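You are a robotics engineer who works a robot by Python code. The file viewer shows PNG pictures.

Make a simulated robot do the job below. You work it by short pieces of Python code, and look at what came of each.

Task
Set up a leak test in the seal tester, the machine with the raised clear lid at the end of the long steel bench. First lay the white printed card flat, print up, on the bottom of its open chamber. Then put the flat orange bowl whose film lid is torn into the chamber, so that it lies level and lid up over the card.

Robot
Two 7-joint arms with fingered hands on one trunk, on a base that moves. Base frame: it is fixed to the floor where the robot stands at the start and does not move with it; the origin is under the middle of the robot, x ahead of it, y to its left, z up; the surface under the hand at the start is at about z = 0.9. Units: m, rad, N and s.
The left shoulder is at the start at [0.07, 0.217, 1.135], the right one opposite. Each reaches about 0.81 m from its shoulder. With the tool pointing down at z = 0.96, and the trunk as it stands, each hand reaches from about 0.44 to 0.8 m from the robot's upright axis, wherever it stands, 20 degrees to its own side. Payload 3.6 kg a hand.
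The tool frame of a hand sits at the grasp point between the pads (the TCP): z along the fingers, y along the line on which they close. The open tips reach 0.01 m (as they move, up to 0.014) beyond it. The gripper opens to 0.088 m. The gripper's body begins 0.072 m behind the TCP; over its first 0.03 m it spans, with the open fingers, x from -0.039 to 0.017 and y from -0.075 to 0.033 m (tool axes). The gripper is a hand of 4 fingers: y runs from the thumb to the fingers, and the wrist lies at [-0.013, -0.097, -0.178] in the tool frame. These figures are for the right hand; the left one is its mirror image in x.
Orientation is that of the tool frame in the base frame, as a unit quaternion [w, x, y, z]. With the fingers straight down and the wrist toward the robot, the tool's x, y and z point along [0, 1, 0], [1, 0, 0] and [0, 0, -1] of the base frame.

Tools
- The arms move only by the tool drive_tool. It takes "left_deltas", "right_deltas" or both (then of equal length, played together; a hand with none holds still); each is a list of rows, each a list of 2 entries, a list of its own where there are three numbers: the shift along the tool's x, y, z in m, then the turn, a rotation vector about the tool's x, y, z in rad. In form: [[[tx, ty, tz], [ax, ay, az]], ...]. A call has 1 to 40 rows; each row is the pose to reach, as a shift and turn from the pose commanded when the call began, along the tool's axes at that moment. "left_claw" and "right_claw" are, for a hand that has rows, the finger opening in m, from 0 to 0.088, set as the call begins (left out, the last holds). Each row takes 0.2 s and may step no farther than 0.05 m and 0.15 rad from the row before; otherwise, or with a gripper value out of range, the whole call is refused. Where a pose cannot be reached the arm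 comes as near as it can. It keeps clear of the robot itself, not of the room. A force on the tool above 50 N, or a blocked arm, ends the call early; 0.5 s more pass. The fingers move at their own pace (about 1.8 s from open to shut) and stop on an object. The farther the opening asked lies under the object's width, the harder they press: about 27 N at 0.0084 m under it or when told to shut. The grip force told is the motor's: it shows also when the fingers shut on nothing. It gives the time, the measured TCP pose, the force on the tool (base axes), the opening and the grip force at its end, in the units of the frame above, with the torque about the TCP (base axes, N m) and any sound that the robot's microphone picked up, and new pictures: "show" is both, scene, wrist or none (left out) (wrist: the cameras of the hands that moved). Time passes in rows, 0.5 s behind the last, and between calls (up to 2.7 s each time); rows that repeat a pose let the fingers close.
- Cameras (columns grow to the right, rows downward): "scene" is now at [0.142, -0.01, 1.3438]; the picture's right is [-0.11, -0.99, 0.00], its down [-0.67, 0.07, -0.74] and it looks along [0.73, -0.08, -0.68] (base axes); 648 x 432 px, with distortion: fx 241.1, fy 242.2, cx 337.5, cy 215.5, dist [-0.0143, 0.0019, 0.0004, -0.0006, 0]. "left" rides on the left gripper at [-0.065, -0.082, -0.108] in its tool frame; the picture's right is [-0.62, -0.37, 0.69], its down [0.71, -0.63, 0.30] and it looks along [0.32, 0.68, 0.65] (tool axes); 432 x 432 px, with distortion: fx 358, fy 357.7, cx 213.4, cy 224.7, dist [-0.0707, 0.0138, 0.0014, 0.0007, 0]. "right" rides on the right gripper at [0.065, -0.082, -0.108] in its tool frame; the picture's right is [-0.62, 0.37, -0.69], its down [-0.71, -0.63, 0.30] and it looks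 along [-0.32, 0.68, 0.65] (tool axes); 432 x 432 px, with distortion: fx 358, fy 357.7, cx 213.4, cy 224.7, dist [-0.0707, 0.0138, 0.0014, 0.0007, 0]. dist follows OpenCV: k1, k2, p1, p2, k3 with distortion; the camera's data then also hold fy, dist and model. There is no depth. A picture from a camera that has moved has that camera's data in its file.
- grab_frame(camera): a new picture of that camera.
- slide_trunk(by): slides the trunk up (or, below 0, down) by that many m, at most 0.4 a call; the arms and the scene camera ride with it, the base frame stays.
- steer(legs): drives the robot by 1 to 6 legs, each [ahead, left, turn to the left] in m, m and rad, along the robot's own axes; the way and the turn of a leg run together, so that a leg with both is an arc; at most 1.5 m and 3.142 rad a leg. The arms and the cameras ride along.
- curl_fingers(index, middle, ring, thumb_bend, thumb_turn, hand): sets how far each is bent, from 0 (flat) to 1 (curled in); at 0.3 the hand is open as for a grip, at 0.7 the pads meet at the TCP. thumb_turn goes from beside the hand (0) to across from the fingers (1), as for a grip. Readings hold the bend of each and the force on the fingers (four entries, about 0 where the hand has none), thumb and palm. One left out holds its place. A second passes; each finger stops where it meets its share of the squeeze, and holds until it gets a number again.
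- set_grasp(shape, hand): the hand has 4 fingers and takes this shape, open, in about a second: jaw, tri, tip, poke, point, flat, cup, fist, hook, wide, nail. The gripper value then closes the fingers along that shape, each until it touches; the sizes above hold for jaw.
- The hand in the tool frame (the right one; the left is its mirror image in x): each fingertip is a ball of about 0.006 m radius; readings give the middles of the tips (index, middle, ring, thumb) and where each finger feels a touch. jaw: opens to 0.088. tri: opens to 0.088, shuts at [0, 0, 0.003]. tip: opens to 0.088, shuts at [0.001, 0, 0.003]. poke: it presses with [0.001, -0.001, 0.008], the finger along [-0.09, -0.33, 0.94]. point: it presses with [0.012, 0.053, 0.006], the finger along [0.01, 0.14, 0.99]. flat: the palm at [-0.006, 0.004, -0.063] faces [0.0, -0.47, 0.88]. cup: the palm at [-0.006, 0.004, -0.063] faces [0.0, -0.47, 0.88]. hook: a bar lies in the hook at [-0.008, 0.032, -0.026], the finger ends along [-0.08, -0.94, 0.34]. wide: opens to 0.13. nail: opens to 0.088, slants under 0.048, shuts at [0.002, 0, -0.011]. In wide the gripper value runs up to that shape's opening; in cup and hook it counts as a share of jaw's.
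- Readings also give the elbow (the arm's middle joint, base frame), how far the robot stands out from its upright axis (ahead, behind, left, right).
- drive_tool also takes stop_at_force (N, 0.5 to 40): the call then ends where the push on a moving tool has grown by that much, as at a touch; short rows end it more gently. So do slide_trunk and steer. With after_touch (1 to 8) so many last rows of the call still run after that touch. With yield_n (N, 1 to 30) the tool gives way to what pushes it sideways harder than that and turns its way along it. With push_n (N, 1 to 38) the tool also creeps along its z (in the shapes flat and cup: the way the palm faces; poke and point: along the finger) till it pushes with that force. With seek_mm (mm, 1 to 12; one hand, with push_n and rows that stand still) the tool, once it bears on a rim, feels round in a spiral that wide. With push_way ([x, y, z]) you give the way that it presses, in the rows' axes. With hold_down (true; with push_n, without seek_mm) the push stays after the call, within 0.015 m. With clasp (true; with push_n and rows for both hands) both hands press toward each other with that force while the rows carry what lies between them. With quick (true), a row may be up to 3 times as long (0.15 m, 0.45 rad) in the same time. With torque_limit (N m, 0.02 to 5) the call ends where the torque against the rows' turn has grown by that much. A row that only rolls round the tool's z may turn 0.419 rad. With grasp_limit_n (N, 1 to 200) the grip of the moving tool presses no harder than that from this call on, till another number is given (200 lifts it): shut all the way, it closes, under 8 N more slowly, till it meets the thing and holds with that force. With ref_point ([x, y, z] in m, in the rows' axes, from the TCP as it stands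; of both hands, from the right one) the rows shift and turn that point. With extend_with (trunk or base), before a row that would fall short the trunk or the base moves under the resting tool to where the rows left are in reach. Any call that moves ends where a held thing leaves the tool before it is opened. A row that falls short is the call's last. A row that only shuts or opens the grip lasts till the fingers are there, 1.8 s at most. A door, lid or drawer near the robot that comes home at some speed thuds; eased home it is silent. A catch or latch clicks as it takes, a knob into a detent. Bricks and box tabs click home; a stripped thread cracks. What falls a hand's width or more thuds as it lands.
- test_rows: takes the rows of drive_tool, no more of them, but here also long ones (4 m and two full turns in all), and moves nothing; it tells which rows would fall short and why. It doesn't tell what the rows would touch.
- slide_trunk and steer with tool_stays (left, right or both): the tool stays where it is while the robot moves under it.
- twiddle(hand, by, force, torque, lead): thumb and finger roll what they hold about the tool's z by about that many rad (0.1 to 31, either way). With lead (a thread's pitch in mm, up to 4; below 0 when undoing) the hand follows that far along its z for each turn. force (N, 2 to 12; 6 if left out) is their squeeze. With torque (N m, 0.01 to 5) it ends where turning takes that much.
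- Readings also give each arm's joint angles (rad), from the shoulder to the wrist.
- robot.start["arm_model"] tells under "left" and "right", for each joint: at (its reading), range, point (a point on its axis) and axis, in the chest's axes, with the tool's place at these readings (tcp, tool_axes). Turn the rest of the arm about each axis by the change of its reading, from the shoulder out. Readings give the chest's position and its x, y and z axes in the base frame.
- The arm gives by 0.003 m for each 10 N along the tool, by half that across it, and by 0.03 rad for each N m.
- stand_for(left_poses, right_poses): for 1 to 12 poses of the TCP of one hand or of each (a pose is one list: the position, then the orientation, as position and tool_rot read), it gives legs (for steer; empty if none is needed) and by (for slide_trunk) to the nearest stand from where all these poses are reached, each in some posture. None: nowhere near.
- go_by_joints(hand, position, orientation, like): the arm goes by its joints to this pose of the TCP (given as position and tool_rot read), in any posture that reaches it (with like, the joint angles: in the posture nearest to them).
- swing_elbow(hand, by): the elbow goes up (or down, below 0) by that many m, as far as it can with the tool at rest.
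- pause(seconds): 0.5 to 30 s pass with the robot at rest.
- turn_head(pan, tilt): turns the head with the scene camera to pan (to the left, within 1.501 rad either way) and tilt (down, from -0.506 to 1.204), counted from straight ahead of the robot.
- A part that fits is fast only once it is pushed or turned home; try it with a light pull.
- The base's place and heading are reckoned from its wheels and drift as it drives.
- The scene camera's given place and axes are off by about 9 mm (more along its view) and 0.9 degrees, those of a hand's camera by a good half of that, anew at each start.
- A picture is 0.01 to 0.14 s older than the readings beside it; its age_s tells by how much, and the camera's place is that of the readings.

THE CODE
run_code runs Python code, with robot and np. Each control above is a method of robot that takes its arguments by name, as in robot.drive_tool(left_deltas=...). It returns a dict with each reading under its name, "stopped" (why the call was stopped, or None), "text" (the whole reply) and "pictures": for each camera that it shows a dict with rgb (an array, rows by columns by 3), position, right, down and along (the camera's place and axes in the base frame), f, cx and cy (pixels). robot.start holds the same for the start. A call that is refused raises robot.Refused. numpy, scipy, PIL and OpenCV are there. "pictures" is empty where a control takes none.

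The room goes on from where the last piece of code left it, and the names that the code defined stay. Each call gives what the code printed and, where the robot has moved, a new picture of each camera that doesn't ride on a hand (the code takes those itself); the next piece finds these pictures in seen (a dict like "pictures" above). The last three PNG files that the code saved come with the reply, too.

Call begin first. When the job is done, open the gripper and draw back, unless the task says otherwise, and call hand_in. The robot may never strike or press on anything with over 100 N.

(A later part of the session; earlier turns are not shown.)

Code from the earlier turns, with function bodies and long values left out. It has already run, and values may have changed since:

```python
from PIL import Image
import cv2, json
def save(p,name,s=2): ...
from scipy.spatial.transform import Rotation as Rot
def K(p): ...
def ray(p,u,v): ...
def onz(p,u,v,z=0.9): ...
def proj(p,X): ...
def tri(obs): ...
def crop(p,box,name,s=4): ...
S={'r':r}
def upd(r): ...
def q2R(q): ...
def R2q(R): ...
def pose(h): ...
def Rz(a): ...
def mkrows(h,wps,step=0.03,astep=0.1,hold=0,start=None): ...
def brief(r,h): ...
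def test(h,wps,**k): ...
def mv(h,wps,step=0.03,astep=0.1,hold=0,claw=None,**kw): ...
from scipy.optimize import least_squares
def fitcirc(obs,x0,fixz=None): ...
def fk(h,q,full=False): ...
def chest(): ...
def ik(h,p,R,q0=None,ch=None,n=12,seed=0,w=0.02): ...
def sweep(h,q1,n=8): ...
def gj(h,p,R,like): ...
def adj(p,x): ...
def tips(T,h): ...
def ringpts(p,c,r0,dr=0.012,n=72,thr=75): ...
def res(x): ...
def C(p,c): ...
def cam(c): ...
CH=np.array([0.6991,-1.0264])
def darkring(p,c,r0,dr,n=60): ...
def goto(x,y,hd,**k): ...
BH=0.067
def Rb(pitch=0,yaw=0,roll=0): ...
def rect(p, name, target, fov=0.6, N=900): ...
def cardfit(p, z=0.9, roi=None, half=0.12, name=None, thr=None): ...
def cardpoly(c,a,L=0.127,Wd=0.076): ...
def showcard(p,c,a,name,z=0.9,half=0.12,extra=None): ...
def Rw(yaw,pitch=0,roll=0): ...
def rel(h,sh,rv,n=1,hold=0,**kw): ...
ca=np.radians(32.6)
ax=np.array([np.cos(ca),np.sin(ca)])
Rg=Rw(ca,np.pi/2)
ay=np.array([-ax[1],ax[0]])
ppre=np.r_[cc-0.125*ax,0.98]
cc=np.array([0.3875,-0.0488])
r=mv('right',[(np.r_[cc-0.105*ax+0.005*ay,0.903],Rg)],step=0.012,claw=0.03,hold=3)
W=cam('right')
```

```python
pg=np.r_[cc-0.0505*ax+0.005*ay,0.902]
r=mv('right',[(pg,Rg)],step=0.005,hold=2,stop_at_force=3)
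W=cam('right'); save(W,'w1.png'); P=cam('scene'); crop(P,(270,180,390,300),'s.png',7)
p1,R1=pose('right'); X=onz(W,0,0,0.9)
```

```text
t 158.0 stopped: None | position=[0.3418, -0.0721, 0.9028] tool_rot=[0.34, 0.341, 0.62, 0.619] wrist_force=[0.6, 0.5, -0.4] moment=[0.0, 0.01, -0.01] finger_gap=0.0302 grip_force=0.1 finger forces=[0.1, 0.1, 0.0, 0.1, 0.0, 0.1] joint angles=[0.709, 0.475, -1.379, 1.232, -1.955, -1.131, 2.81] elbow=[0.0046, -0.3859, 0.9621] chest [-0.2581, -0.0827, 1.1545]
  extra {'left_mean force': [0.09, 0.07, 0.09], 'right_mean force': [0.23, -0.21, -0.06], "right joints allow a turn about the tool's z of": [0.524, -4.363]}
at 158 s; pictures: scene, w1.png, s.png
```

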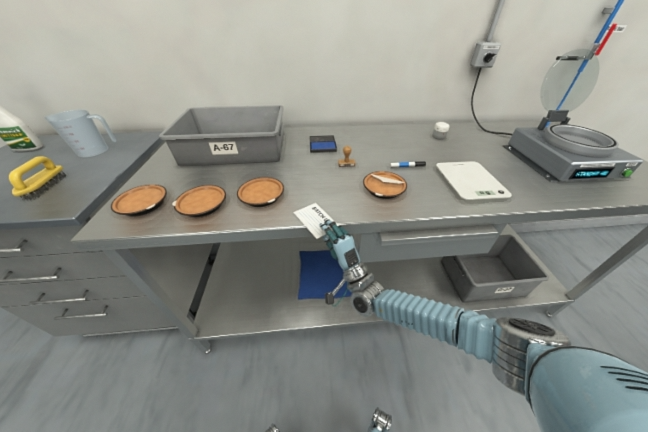

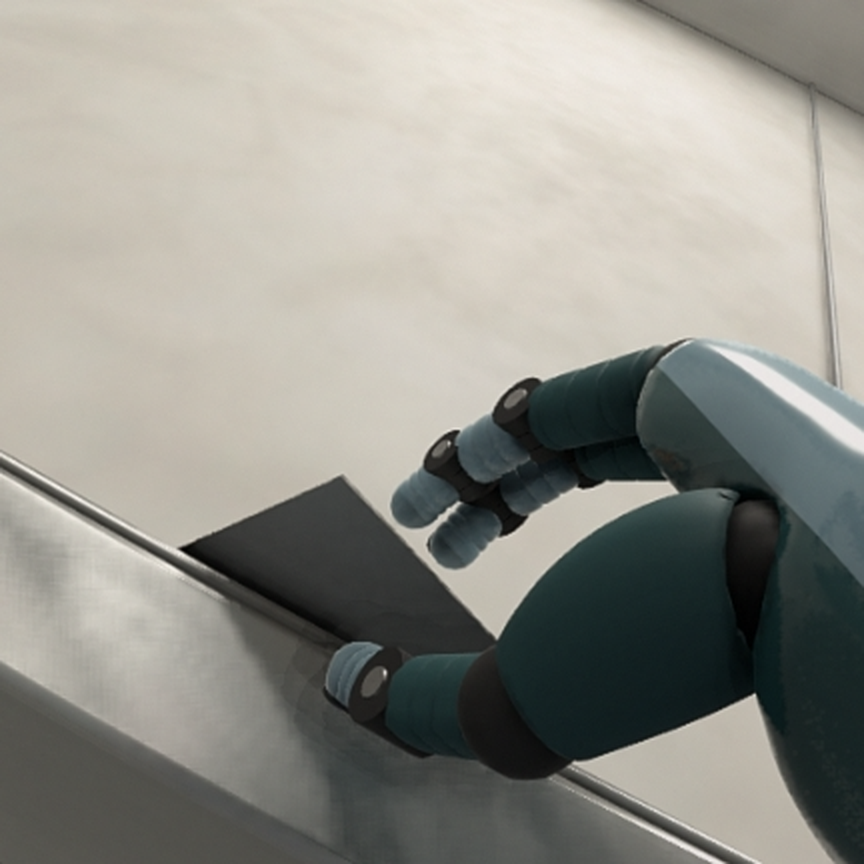

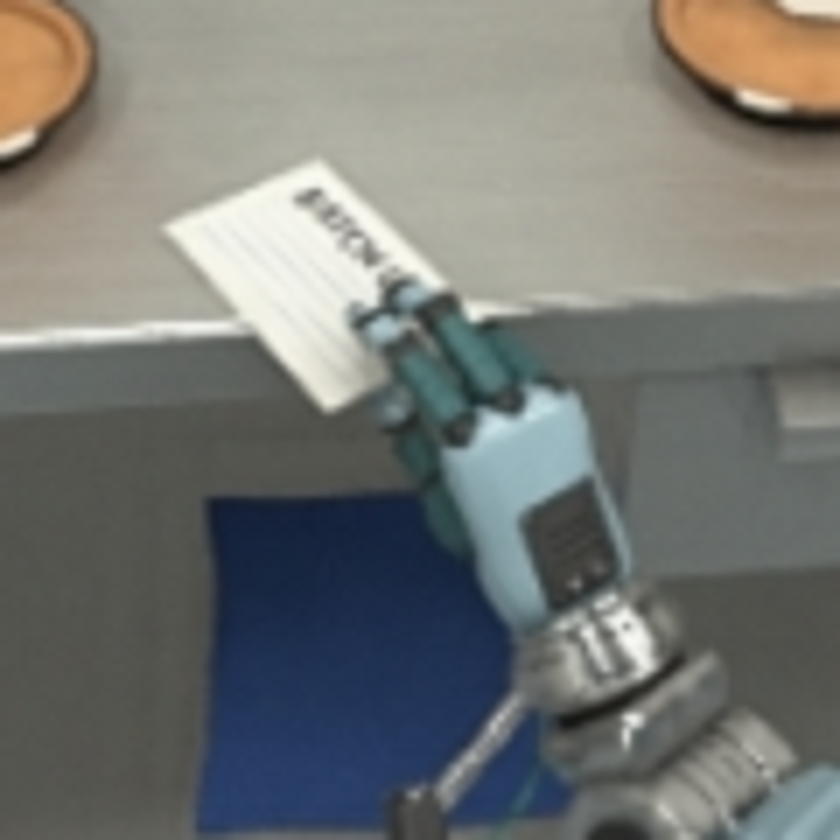

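```python
def intool(X,h='right'):
    p,R=pose(h); return R.inv().apply(np.array(X)-p)
for u,v in [(343,475),(495,638),(182,548)]: print(intool(onz(W,u/2-.25,v/2-.25,0.901)))
r=rel('right',[0,0,0],[0,0,0],hold=3,claw=0.008); brief(r,'right'); print(r['right_fingertips'])
W=cam('right'); crop(W,(70,200,330,400),'w1.png',4)
```

```text
[ 0.0311 -0.0018 -0.0105]
[-0.0171 -0.0018 -0.0099]
[ 0.031  -0.0017  0.0538]
t 160.1 stopped: None | position=[0.3417, -0.0719, 0.9028] tool_rot=[0.34, 0.341, 0.62, 0.619] wrist_force=[-0.3, -0.1, -1.2] moment=[0.01, -0.03, -0.01] finger_gap=0.0061 grip_force=1.2 finger forces=[0.2, 0.2, 0.1, 0.0, 0.3, 0.0] joint angles=[0.709, 0.475, -1.379, 1.232, -1.955, -1.131, 2.81] elbow=[0.0046, -0.3859, 0.9621] chest [-0.258, -0.0826, 1.1545]
  extra {'left_mean force': [-0.09, 0.0, -0.2], 'right_mean force': [0.0, 0.24, 0.0], 'right_touch': [None, None, None, [-0.0002, -0.0015, 0.0016]], "right joints allow a turn about the tool's z of": [0.524, -4.363]}
[[0.0067, 0.0076, 0.0021], [-0.0072, 0.0068, 0.0025], [-0.021, -0.0051, -0.0525], [-0.0001, -0.0075, 0.0004]]
at 160 s; pictures: scene, w1.png
```

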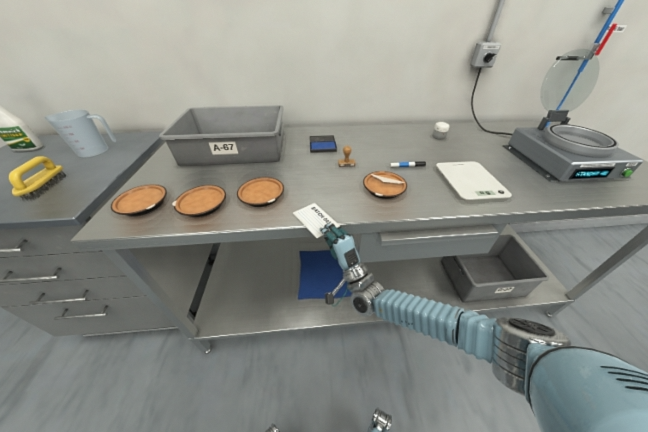

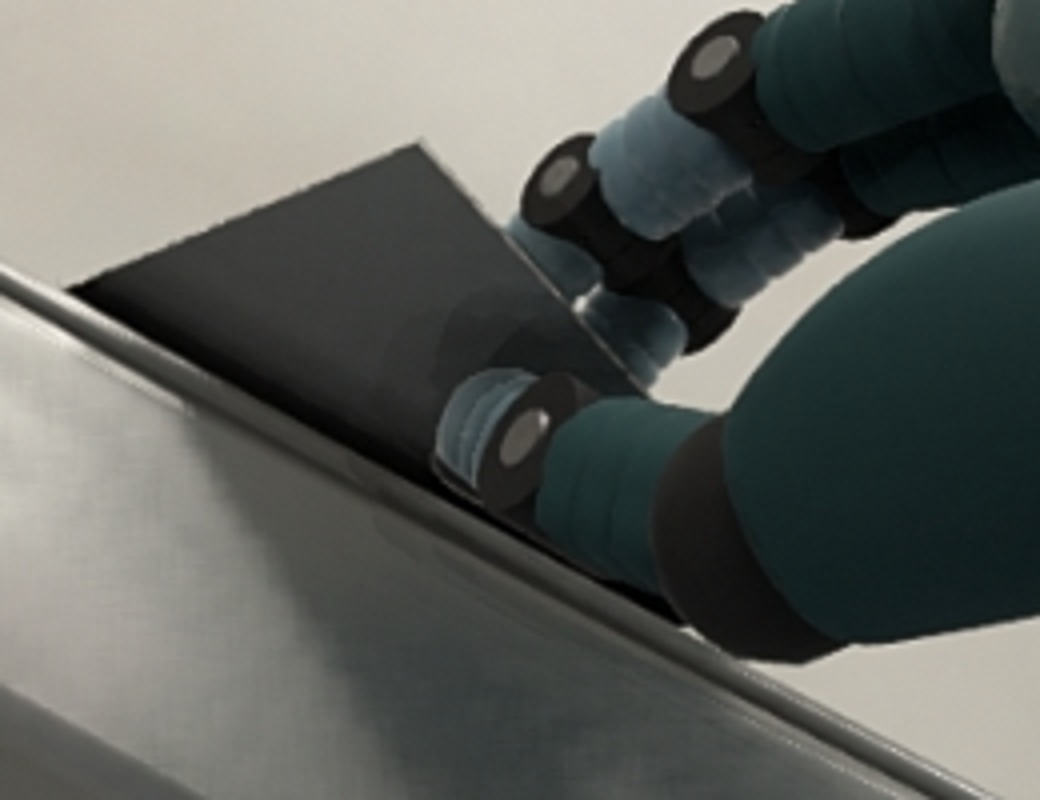

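```python
r=rel('right',[0,0,0],[0,0,0],hold=5,claw=0.0,grasp_limit_n=14); brief(r,'right'); print(r['right_fingertips'])
W=cam('right'); crop(W,(70,200,330,400),'w1.png',4)
r=rel('right',[0,0.012,0],[0,0,0],n=4,hold=2); brief(r,'right'); print(r['right_fingertips'])
W=cam('right'); save(W,'w2.png')
```

```text
t 161.6 stopped: None | position=[0.3417, -0.0719, 0.9029] tool_rot=[0.34, 0.34, 0.621, 0.619] wrist_force=[0.0, -0.9, 1.2] moment=[-0.03, -0.01, 0.02] finger_gap=0.003 grip_force=13.7 finger forces=[5.2, 5.0, 0.1, 0.0, 10.2, 0.0] joint angles=[0.709, 0.475, -1.379, 1.232, -1.955, -1.131, 2.81] elbow=[0.0046, -0.3859, 0.9621] chest [-0.258, -0.0826, 1.1545]
  extra {'left_mean force': [0.0, -0.04, -0.03], 'right_mean force': [-0.22, 0.18, 0.16], 'right_touch': [[0.0066, 0.0024, 0.0034], [-0.0064, 0.0016, 0.0016], None, [-0.0004, -0.0022, 0.0012]], "right joints allow a turn about the tool's z of": [0.524, -4.363]}
[[0.0069, 0.005, 0.0027], [-0.0071, 0.005, 0.0016], [-0.0208, -0.0031, -0.0553], [0.0002, -0.0049, 0.001]]
t 163.2 stopped: None | position=[0.3412, -0.0726, 0.915] tool_rot=[0.34, 0.341, 0.62, 0.619] wrist_force=[0.1, -0.3, -0.2] moment=[0.02, 0.0, 0.01] finger_gap=0.003 grip_force=14.2 finger forces=[5.4, 4.8, 0.0, 0.0, 10.2, 0.1] joint angles=[0.714, 0.499, -1.368, 1.286, -1.939, -1.105, 2.786] elbow=[0.0048, -0.3899, 0.9648] chest [-0.258, -0.0825, 1.1545]
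  extra {'left_mean force': [-0.15, -0.28, 0.02], 'right_mean force': [-0.27, 0.15, 0.37], 'right_touch': [[0.0064, 0.0016, 0.0026], [-0.0074, 0.0011, 0.0021], None, [0.0008, -0.0008, 0.0005]], "right joints allow a turn about the tool's z of": [0.873, -4.363]}
[[0.0069, 0.005, 0.0027], [-0.0071, 0.005, 0.0016], [-0.0208, -0.0031, -0.0553], [0.0002, -0.0049, 0.001]]
at 163 s; pictures: scene, w1.png, w2.png
```

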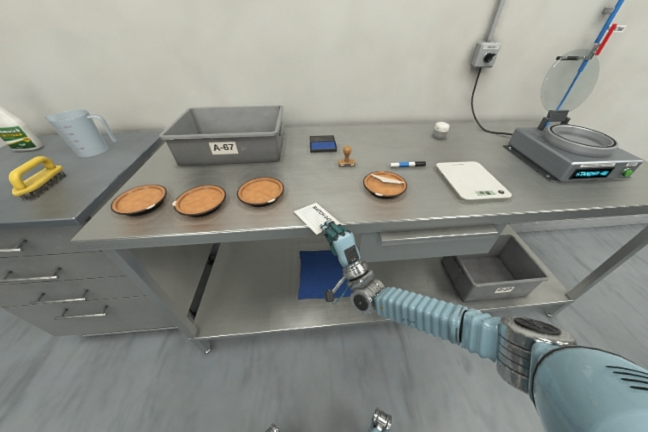

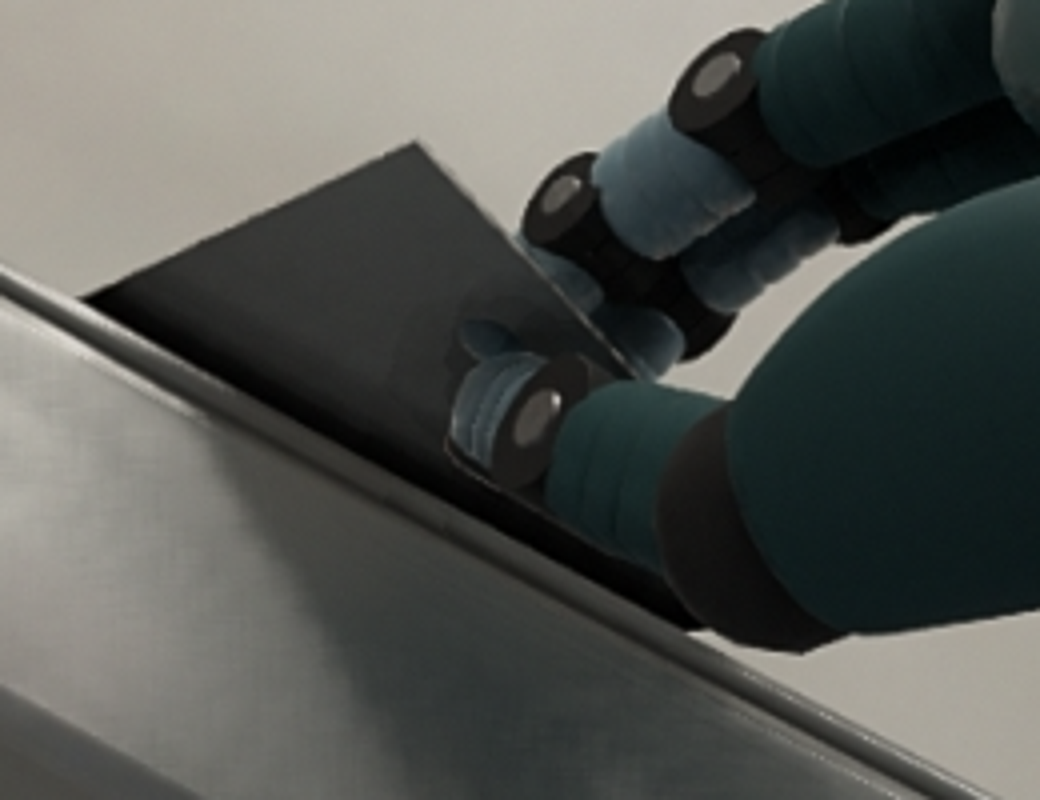

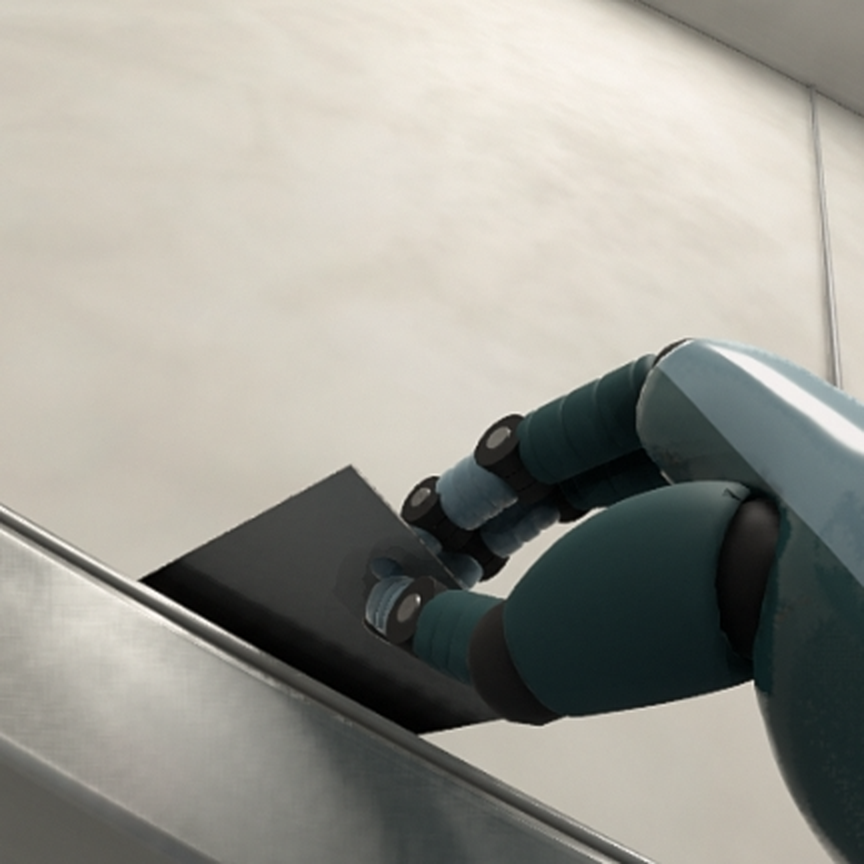

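```python
r=rel('right',[0,0.06,0],[0,0,0],n=10,hold=2); brief(r,'right'); print(r['right_fingertips'])
W=cam('right'); save(W,'w2.png'); P=cam('scene'); crop(P,(270,150,390,270),'s.png',7)
```

```text
t 165.7 stopped: None | position=[0.342, -0.0732, 0.9741] tool_rot=[0.34, 0.341, 0.62, 0.619] wrist_force=[0.3, -0.5, 0.6] moment=[0.01, 0.0, 0.0] finger_gap=0.0025 grip_force=13.9 finger forces=[5.5, 5.2, 0.0, 0.0, 10.8, 0.0] joint angles=[0.742, 0.599, -1.302, 1.506, -1.852, -0.979, 2.677] elbow=[0.0058, -0.4174, 0.9798] chest [-0.2579, -0.0826, 1.1545]
  extra {'left_mean force': [0.0, 0.19, 0.32], 'right_mean force': [0.53, 0.54, -0.01], 'right_touch': [[0.0068, 0.0013, 0.002], [-0.0078, 0.0016, 0.002], None, [-0.0001, -0.0011, 0.0018]], "right joints allow a turn about the tool's z of": [3.142, -4.712]}
[[0.0073, 0.0056, 0.0029], [-0.0065, 0.0054, 0.0023], [-0.0208, -0.0031, -0.0553], [0.0002, -0.0049, 0.001]]
at 166 s; pictures: scene, w2.png, s.png
```

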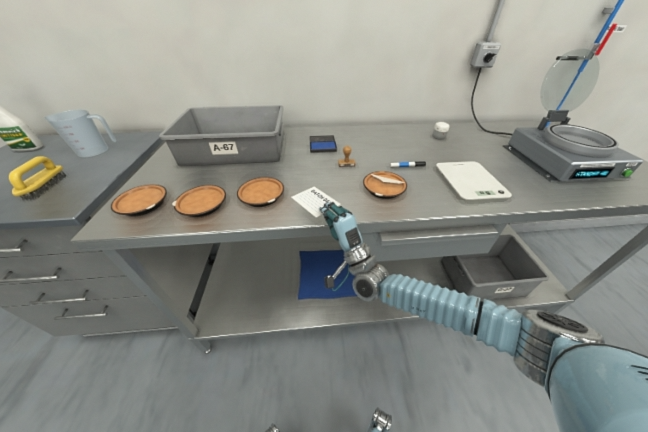

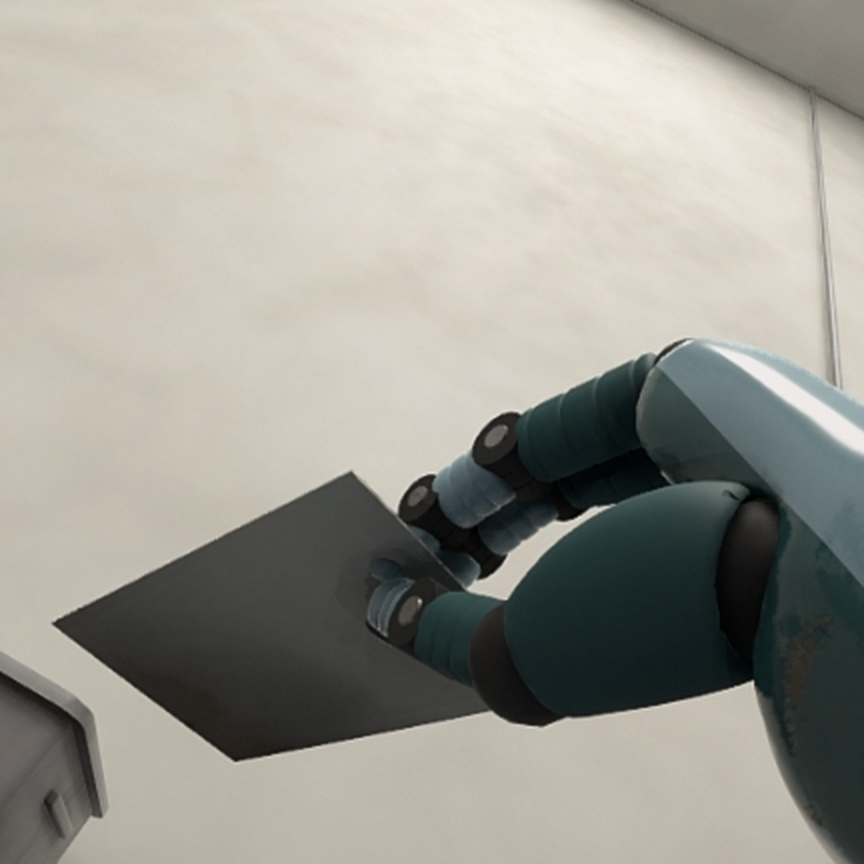

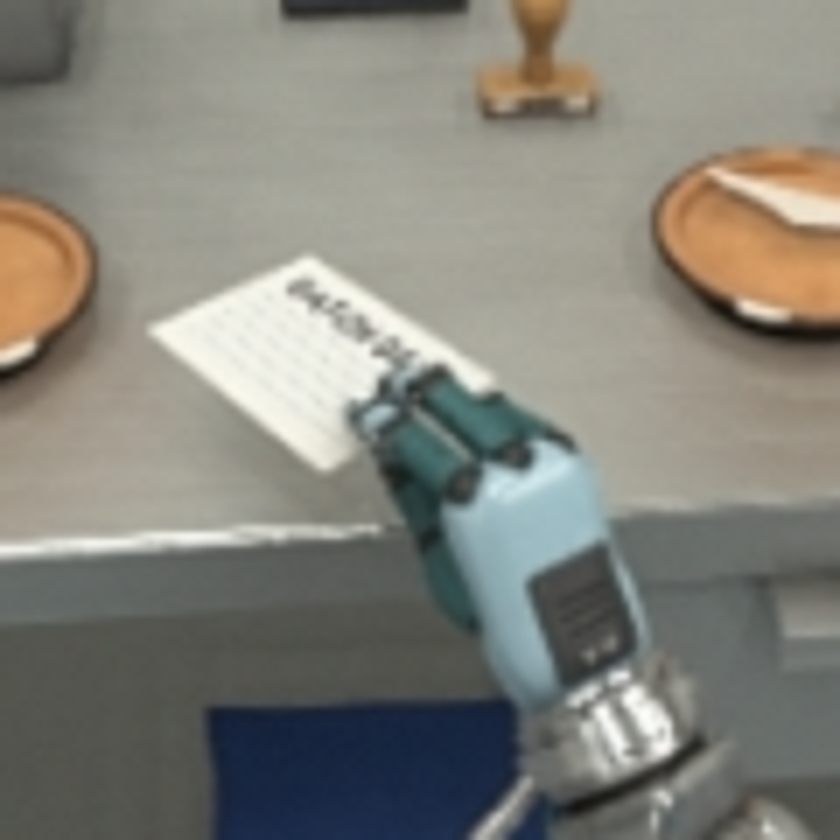

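```python
CORN=np.array([[0.038,0,0],[0.038,0,0.127],[-0.038,0,0.127],[-0.038,0,0]])
def cardpose(W,pts,x0=np.array([-0.007,0,-0.01,0.1,0,0])):
    p,R=pose('right')
    def f(x):
        Rc=Rot.from_rotvec(x[3:]); X=p+R.apply(Rc.apply(CORN)+x[:3]); uv=proj(W,X); out=[]
        for i,(u,v) in pts.items(): out+=list(uv[i]-[u/2-.25,v/2-.25])
        out.append((Rc.inv().apply(np.array([0,0,0.002])-x[:3]))[1]/0.0015)
        return out
    o=least_squares(f,x0,x_scale=0.01); print(o.x,np.round(o.fun,1)); return o.x
cp=cardpose(W,{0:(351,471),1:(53,623),2:(236,761)})
CT=Rot.from_rotvec(cp[3:]).apply(CORN)+cp[:3]; print(CT)
t=test('right',[([0.342,-0.09,1.04],Rw(0.5,1.4)),([0.38,-0.16,1.12],Rw(0.35,1.15))])
```

```text
[-0.0073  0.003  -0.0104  0.1205  0.0274 -0.0384] [-0.1  0.2 -0.6 -0.6  0.7  0.5 -0.8]
[[ 0.0307  0.0016 -0.0115]
 [ 0.0338 -0.0137  0.1145]
 [-0.0421 -0.011   0.1168]
 [-0.0452  0.0044 -0.0092]]
every row is in reach
right fingertips at the last pose, as now bent (base frame): [[0.382, -0.15, 1.124], [0.387, -0.163, 1.125], [0.339, -0.196, 1.139], [0.379, -0.159, 1.115]]
at 166 s; pictures: scene
```

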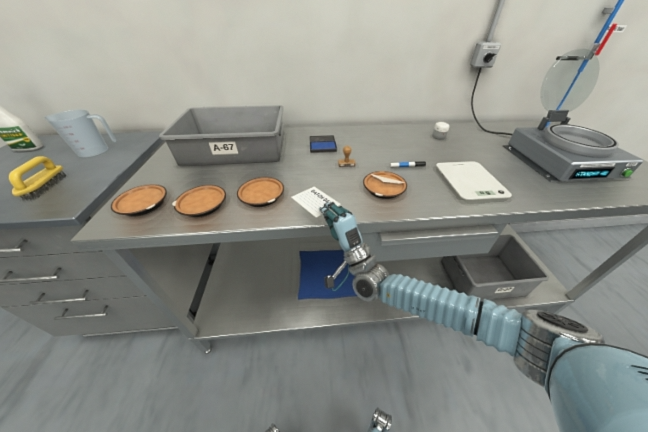

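```python
r=mv('right',[([0.342,-0.09,1.04],Rw(0.5,1.4)),([0.38,-0.16,1.13],Rw(0.35,1.15))],step=0.015,astep=0.05,hold=1)
q=S['r']['right_joint angles']
for st in [(0.02,-0.90),(0.02,-0.95),(-0.03,-0.92)]:
    ch=(np.array([st[0],st[1],1.155]),Rz(0.067))
    print(st,ik('right',[0.655,-1.04,1.045],Rw(0.35,1.12),q0=q,ch=ch))
brief(r,'left')
W=cam('right'); save(W,'w2.png')
```

```text
t 168.9 stopped: None | position=[0.38, -0.1588, 1.132] tool_rot=[0.312, 0.479, 0.688, 0.446] wrist_force=[0.1, 0.4, -0.5] moment=[0.03, -0.02, 0.03] finger_gap=0.0029 grip_force=13.9 finger forces=[5.2, 4.5, 0.0, 0.0, 9.8, 0.0] joint angles=[1.037, 0.955, -1.086, 1.998, -0.433, -0.646, 1.613] elbow=[-0.0019, -0.4956, 1.0721] chest [-0.2585, -0.0813, 1.1531]
  extra {'right_touch': [[0.0069, 0.0003, 0.0025], [-0.0083, 0.0014, 0.0023], None, [-0.0012, -0.0013, 0.0017]], "right joints allow a turn about the tool's z of": [2.618, -5.411]}
(0.02, -0.9) [(np.float64(0.5515694099708057), array([ 0.4941,  0.9866, -0.6806,  1.9617, -0.7676, -0.4204,  1.7682]), array([ 0.2187, -1.3259,  1.0177]))]
(0.02, -0.95) [(np.float64(0.5605127221842339), array([ 0.5751,  0.8574, -0.7744,  1.9528, -0.6906, -0.5072,  1.604 ]), array([ 0.2418, -1.3495,  1.0012]))]
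(-0.03, -0.92) [(np.float64(0.7688658634676571), array([ 0.623 ,  0.7926, -0.7103,  1.7444, -0.7164, -0.3338,  1.6347]), array([ 0.2058, -1.3063,  0.9989]))]
t 168.9 stopped: None | position=[0.1659, 0.3948, 1.1966] tool_rot=[0.003, 0.568, 0.823, -0.002] wrist_force=[0.1, -0.1, -0.9] moment=[-0.01, -0.02, 0.0] finger_gap=0.0879 grip_force=0.0 finger forces=[0.0, 0.1, 0.1, 0.0, 0.0, 0.0] joint angles=[1.005, 1.424, -0.251, 1.799, 1.293, -1.772, 0.48] elbow=[-0.1619, 0.4142, 1.1529] chest [-0.2585, -0.0813, 1.1531]
  extra {'right_touch': [[0.0069, 0.0003, 0.0025], [-0.0083, 0.0014, 0.0023], None, [-0.0012, -0.0013, 0.0017]], "right joints allow a turn about the tool's z of": [2.618, -5.411]}
at 169 s; pictures: scene, w2.png
```

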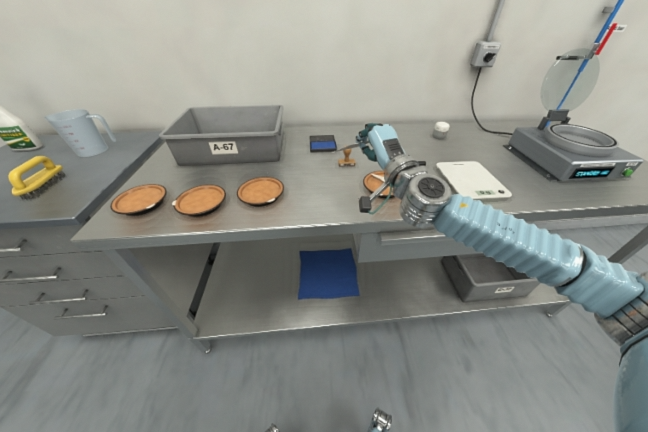

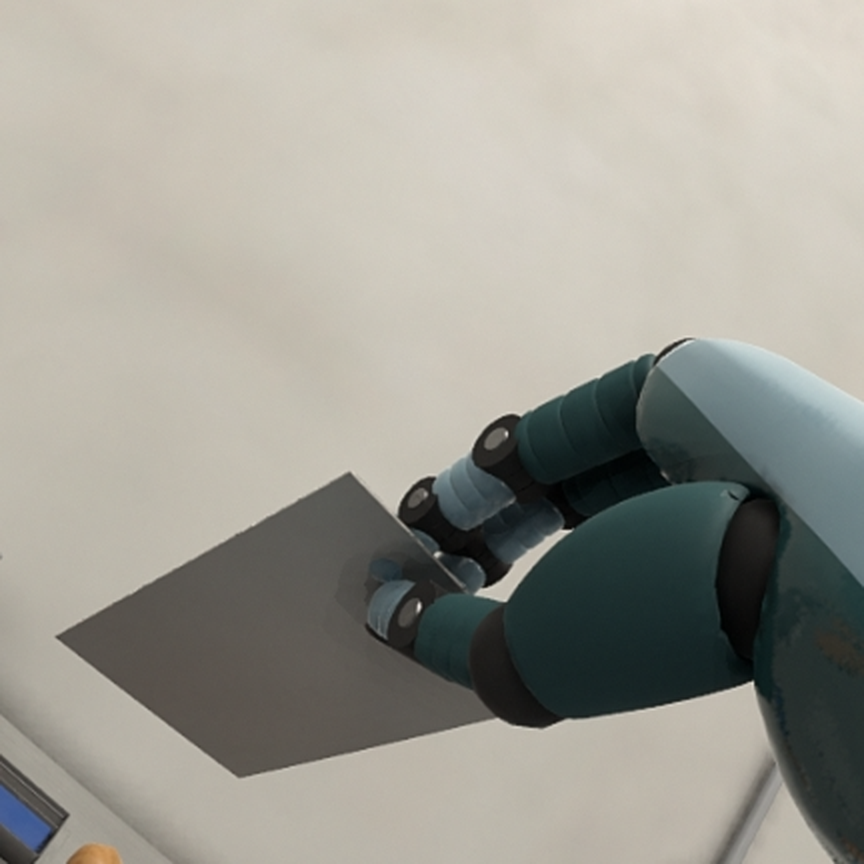

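```python
r=upd(robot.steer(legs=[[0.08,0,0],[0,-0.86,0]])); print(r['robot x, y, heading'],r['stopped']); brief(r,'right')
r=upd(robot.turn_head(pan=-0.1,tilt=0.6)); P=C(r['pictures']['scene'],'scene')
W=cam('right'); save(W,'w2.png'); save(P,'s.png')
```

```text
[-0.131, -0.9183, 0.048] None
t 181.3 stopped: None | position=[0.5035, -1.0, 1.1314] tool_rot=[0.316, 0.483, 0.685, 0.445] wrist_force=[-0.9, 0.7, -0.7] moment=[-0.03, 0.03, 0.01] finger_gap=0.0012 grip_force=13.8 finger forces=[6.0, 4.9, 0.0, 0.1, 10.9, 0.0] joint angles=[1.037, 0.955, -1.084, 1.998, -0.433, -0.648, 1.613] elbow=[0.1191, -1.3345, 1.0742] chest [-0.1324, -0.9159, 1.1519]
  extra {'right_touch': [[0.0067, 0.0009, 0.0015], [-0.0081, 0.0018, 0.0022], None, [0.0, -0.001, 0.0021]]}
at 182 s; pictures: scene, w2.png, s.png
```

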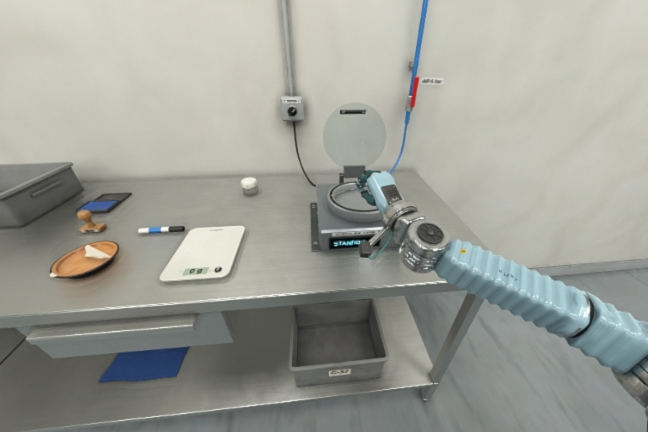

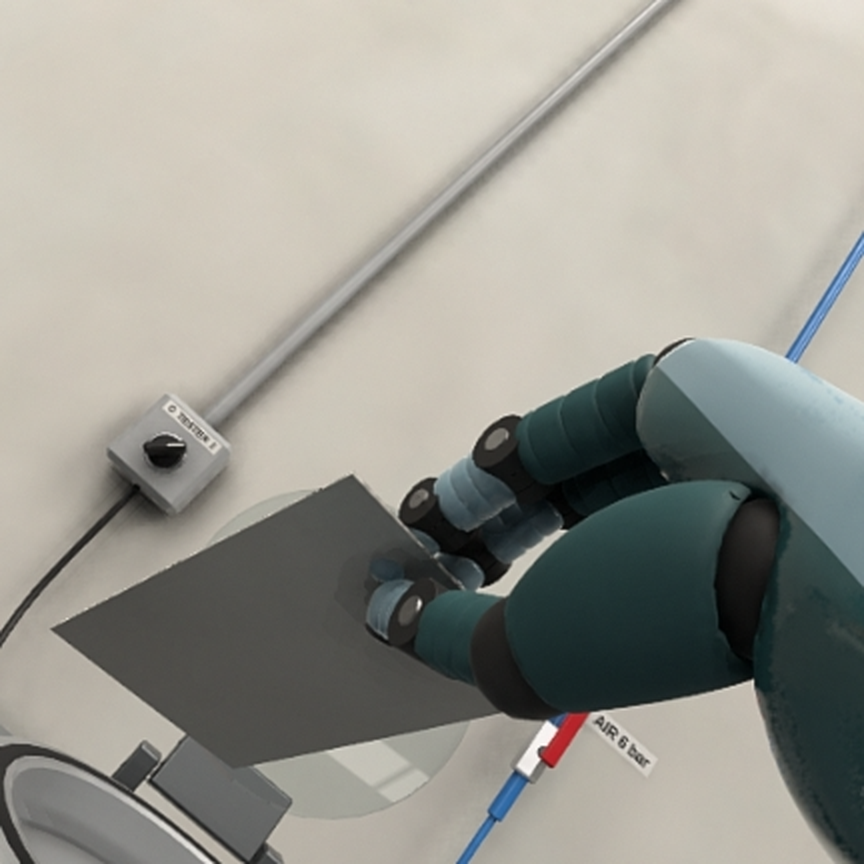

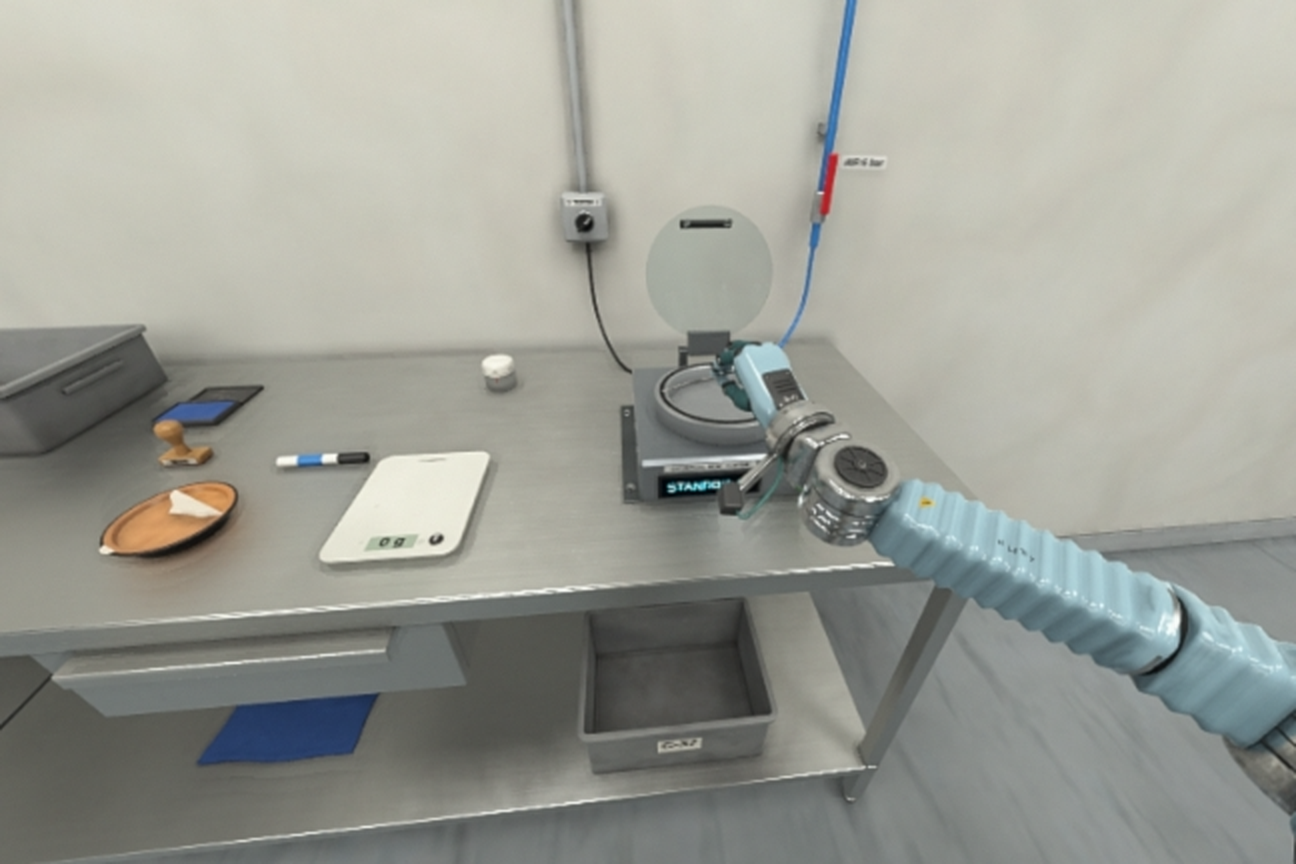

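```python
r=upd(robot.steer(legs=[[0.12,0,0]])); print(r['robot x, y, heading'],r['stopped'])
r=mv('right',[([0.60,-1.075,1.15],Rw(0.35,0.7))],step=0.012,astep=0.04,hold=2)
Wc=cam('right'); save(Wc,'w2.png'); Pc=cam('scene'); crop(Pc,(270,90,450,270),'s.png',5)
def chfit(views,c0=CH,show=None):
    pts=[ringpts(p,[c0[0],c0[1],1.0106],0.0957,dr=dr,thr=thr,n=90) for p,dr,thr in views]
    XY=np.array([onz(p,u,v,1.0106)[:2] for (p,_,_),pp in zip(views,pts) for u,v in pp])
    o=least_squares(lambda x:np.hypot(*(XY-x).T)-0.0957,c0,loss='cauchy',f_scale=0.001)
    print('chamber',o.x,len(XY),np.median(np.abs(o.fun)))
    return o.x
def top(p,c,z,name,half=0.13,circ=(),poly=()):
    im,tp,tw=cardfit(p,z,c,half); im=im.copy()
    for (x,y,rr) in circ: cv2.circle(im,tp(x,y),int(round(rr/0.0004)),(255,0,0),1)
    for pl in poly: cv2.polylines(im,[np.array([tp(*x[:2]) for x in pl])],True,(0,200,0),1)
    if name: Image.fromarray(im).save(name)
    return im,tw
a,_=top(Wc,CH,1.0106,None,circ=[(*CH,0.0957)]); b,_=top(Pc,CH,1.0106,None,circ=[(*CH,0.0957)])
Image.fromarray(np.hstack([a,b])).save('t.png')
```

```text
[-0.0113, -0.9062, 0.047] None
t 188.1 stopped: None | position=[0.6004, -1.0745, 1.1503] tool_rot=[0.198, 0.54, 0.769, 0.28] wrist_force=[-0.1, 0.2, -0.1] moment=[0.03, -0.01, 0.0] finger_gap=0.0011 grip_force=13.9 finger forces=[6.2, 5.0, 0.1, 0.0, 11.2, 0.1] joint angles=[1.475, 1.229, -1.251, 2.037, 0.778, -0.672, 0.869] elbow=[0.2011, -1.3687, 1.1502] chest [-0.0117, -0.9098, 1.1527]
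  extra {'left_mean force': [-0.44, 0.24, 0.19], 'right_mean force': [0.01, -0.26, -0.08], 'right_touch': [[0.0059, 0.0006, 0.0018], [-0.008, 0.0018, 0.0021], None, [-0.0007, -0.0013, 0.0019]], "right joints allow a turn about the tool's z of": [2.443, -0.175]}
at 188 s; pictures: scene, w2.png, s.png, t.png
```

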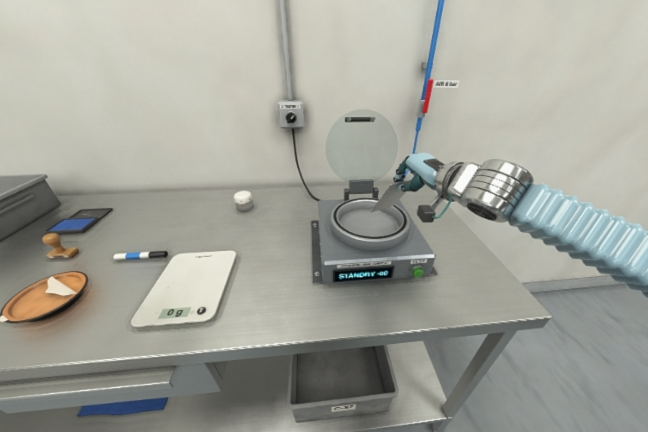

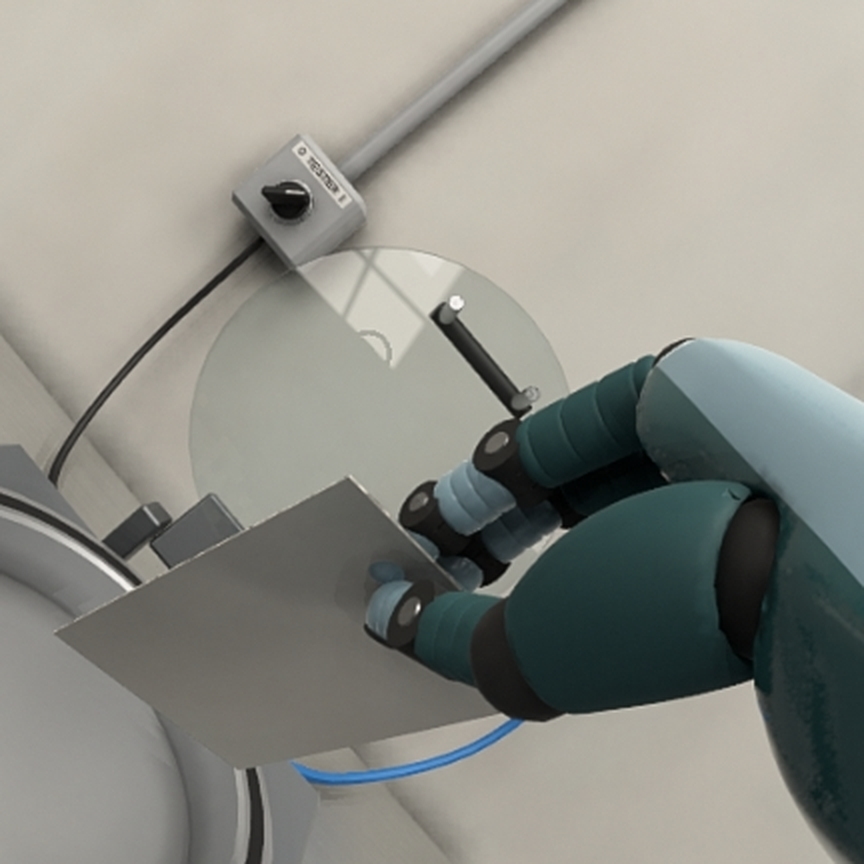

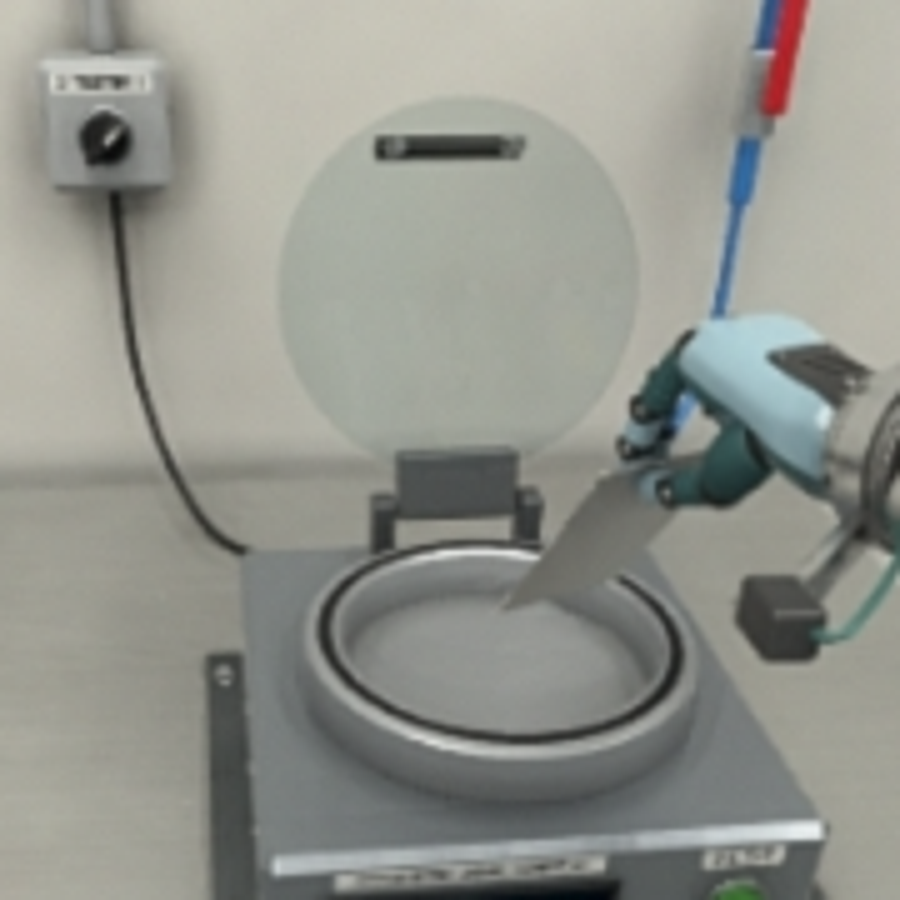

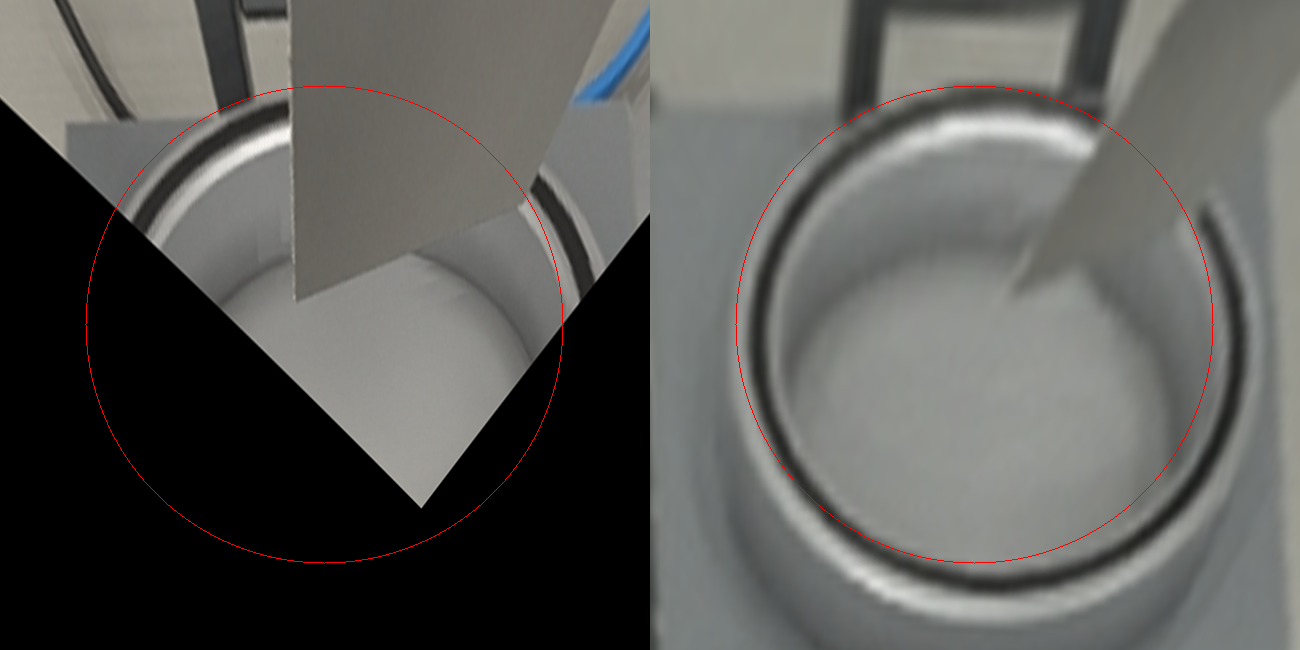

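```python
c1_=chfit([(Wc,0.012,90)],[0.693,-1.036]); c2_=chfit([(Pc,0.012,120)],[0.693,-1.036])
CH2=(c1_+c2_)/2
cp=cardpose(Wc,{0:(349,476),1:(54,633),2:(240,769)},cp)
Rc=Rot.from_rotvec(cp[3:]); CT=Rc.apply(CORN)+cp[:3]
yaw=0.35; tilt=np.radians(35)
Rcard=Rw(yaw,np.pi/2-tilt); Rt=Rcard*Rc.inv()
d=np.array([np.cos(yaw),np.sin(yaw)])
far=np.r_[CH2+0.068*d,0.980]
pT=far-Rt.apply((CT[1]+CT[2])/2); print(pT, pT+Rt.apply(CT))
for n,x in dict(cam=[0.065,-0.082,-0.108],wrist=[-0.013,-0.097,-0.178],body=[0,-0.075,-0.09],body2=[0,-0.075,-0.072]).items(): print(n,pT+Rt.apply(x))
test('right',[(pT+[0,0,0.06],Rt),(pT+[0,0,0.015],Rt)])
```

```text
chamber [ 0.6939 -1.0375] 15 0.00020160638407761
chamber [ 0.6913 -1.0357] 79 0.0005217174537650165
[-0.0084  0.0023 -0.0085  0.1365  0.0162 -0.0461] [-0.   0.1 -0.3 -0.2  0.3  0.2 -0.3]
[ 0.6624 -1.0388  1.0472] [[ 0.6457 -1.0132  1.0528]
 [ 0.7435 -0.9776  0.98  ]
 [ 0.7695 -1.049   0.98  ]
 [ 0.6718 -1.0846  1.0528]]
cam [ 0.5151 -1.0173  1.0256]
wrist [ 0.4734 -1.1133  1.0419]
body [ 0.5533 -1.0732  1.0216]
body2 [ 0.5685 -1.068   1.0134]
every row is in reach
right fingertips at the last pose, as now bent (base frame): [[0.665, -1.032, 1.065], [0.67, -1.045, 1.065], [0.621, -1.076, 1.083], [0.662, -1.04, 1.057]]
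at 188 s; pictures: scene
```

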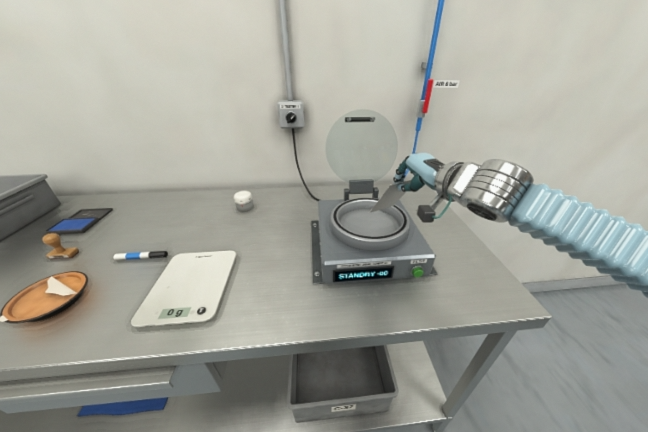

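```python
r=mv('right',[(pT+[0,0,0.06],Rt)],step=0.01,astep=0.04,hold=1)
r=mv('right',[(pT+[0,0,0.015],Rt)],step=0.005,hold=2,stop_at_force=3)
W=cam('right'); save(W,'w2.png'); P=cam('scene'); crop(P,(310,150,460,300),'s.png',6)
p,R=pose('right'); X=p+R.apply(CT); print(X, proj(W,X)*2)
```

```text
t 190.8 stopped: None | position=[0.6634, -1.0389, 1.1056] tool_rot=[0.295, 0.507, 0.686, 0.429] wrist_force=[0.3, -0.1, 0.0] moment=[-0.01, -0.02, -0.01] finger_gap=0.0011 grip_force=14.0 finger forces=[6.2, 4.8, 0.0, 0.0, 11.1, 0.1] joint angles=[0.99, 0.963, -1.028, 1.848, -0.412, -0.506, 1.641] elbow=[0.2375, -1.3312, 1.0685] chest [-0.0111, -0.9103, 1.1536]
  extra {'right_touch': [[0.0057, 0.0008, 0.0022], [-0.0084, 0.0008, 0.0026], None, [-0.0006, -0.0017, 0.0022]], "right joints allow a turn about the tool's z of": [3.142, -5.411]}
t 193.2 stopped: None | position=[0.6608, -1.0388, 1.0638] tool_rot=[0.297, 0.511, 0.684, 0.428] wrist_force=[-0.2, -0.5, 0.1] moment=[0.0, 0.0, 0.03] finger_gap=0.0011 grip_force=14.6 finger forces=[6.0, 4.9, 0.1, 0.0, 10.9, 0.0] joint angles=[0.859, 0.934, -0.988, 1.826, -0.604, -0.504, 1.751] elbow=[0.2281, -1.3266, 1.0429] chest [-0.0108, -0.9101, 1.1541]
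  extra {'left_mean force': [-0.41, -0.23, 0.06], 'right_mean force': [-0.07, -0.09, 0.02], 'right_touch': [[0.0066, 0.0011, 0.0019], [-0.0079, 0.0015, 0.0026], None, [-0.0005, -0.0022, 0.0023]], "right joints allow a turn about the tool's z of": [3.142, -5.236]}
[[ 0.6443 -1.0132  1.0695]
 [ 0.7422 -0.9781  0.9966]
 [ 0.7679 -1.0496  0.9966]
 [ 0.67   -1.0847  1.0695]] [[344.7228 479.6044]
 [ 49.9597 633.4292]
 [236.9543 770.093 ]
 [565.7324 701.8915]]
at 193 s; pictures: scene, w2.png, s.png
```

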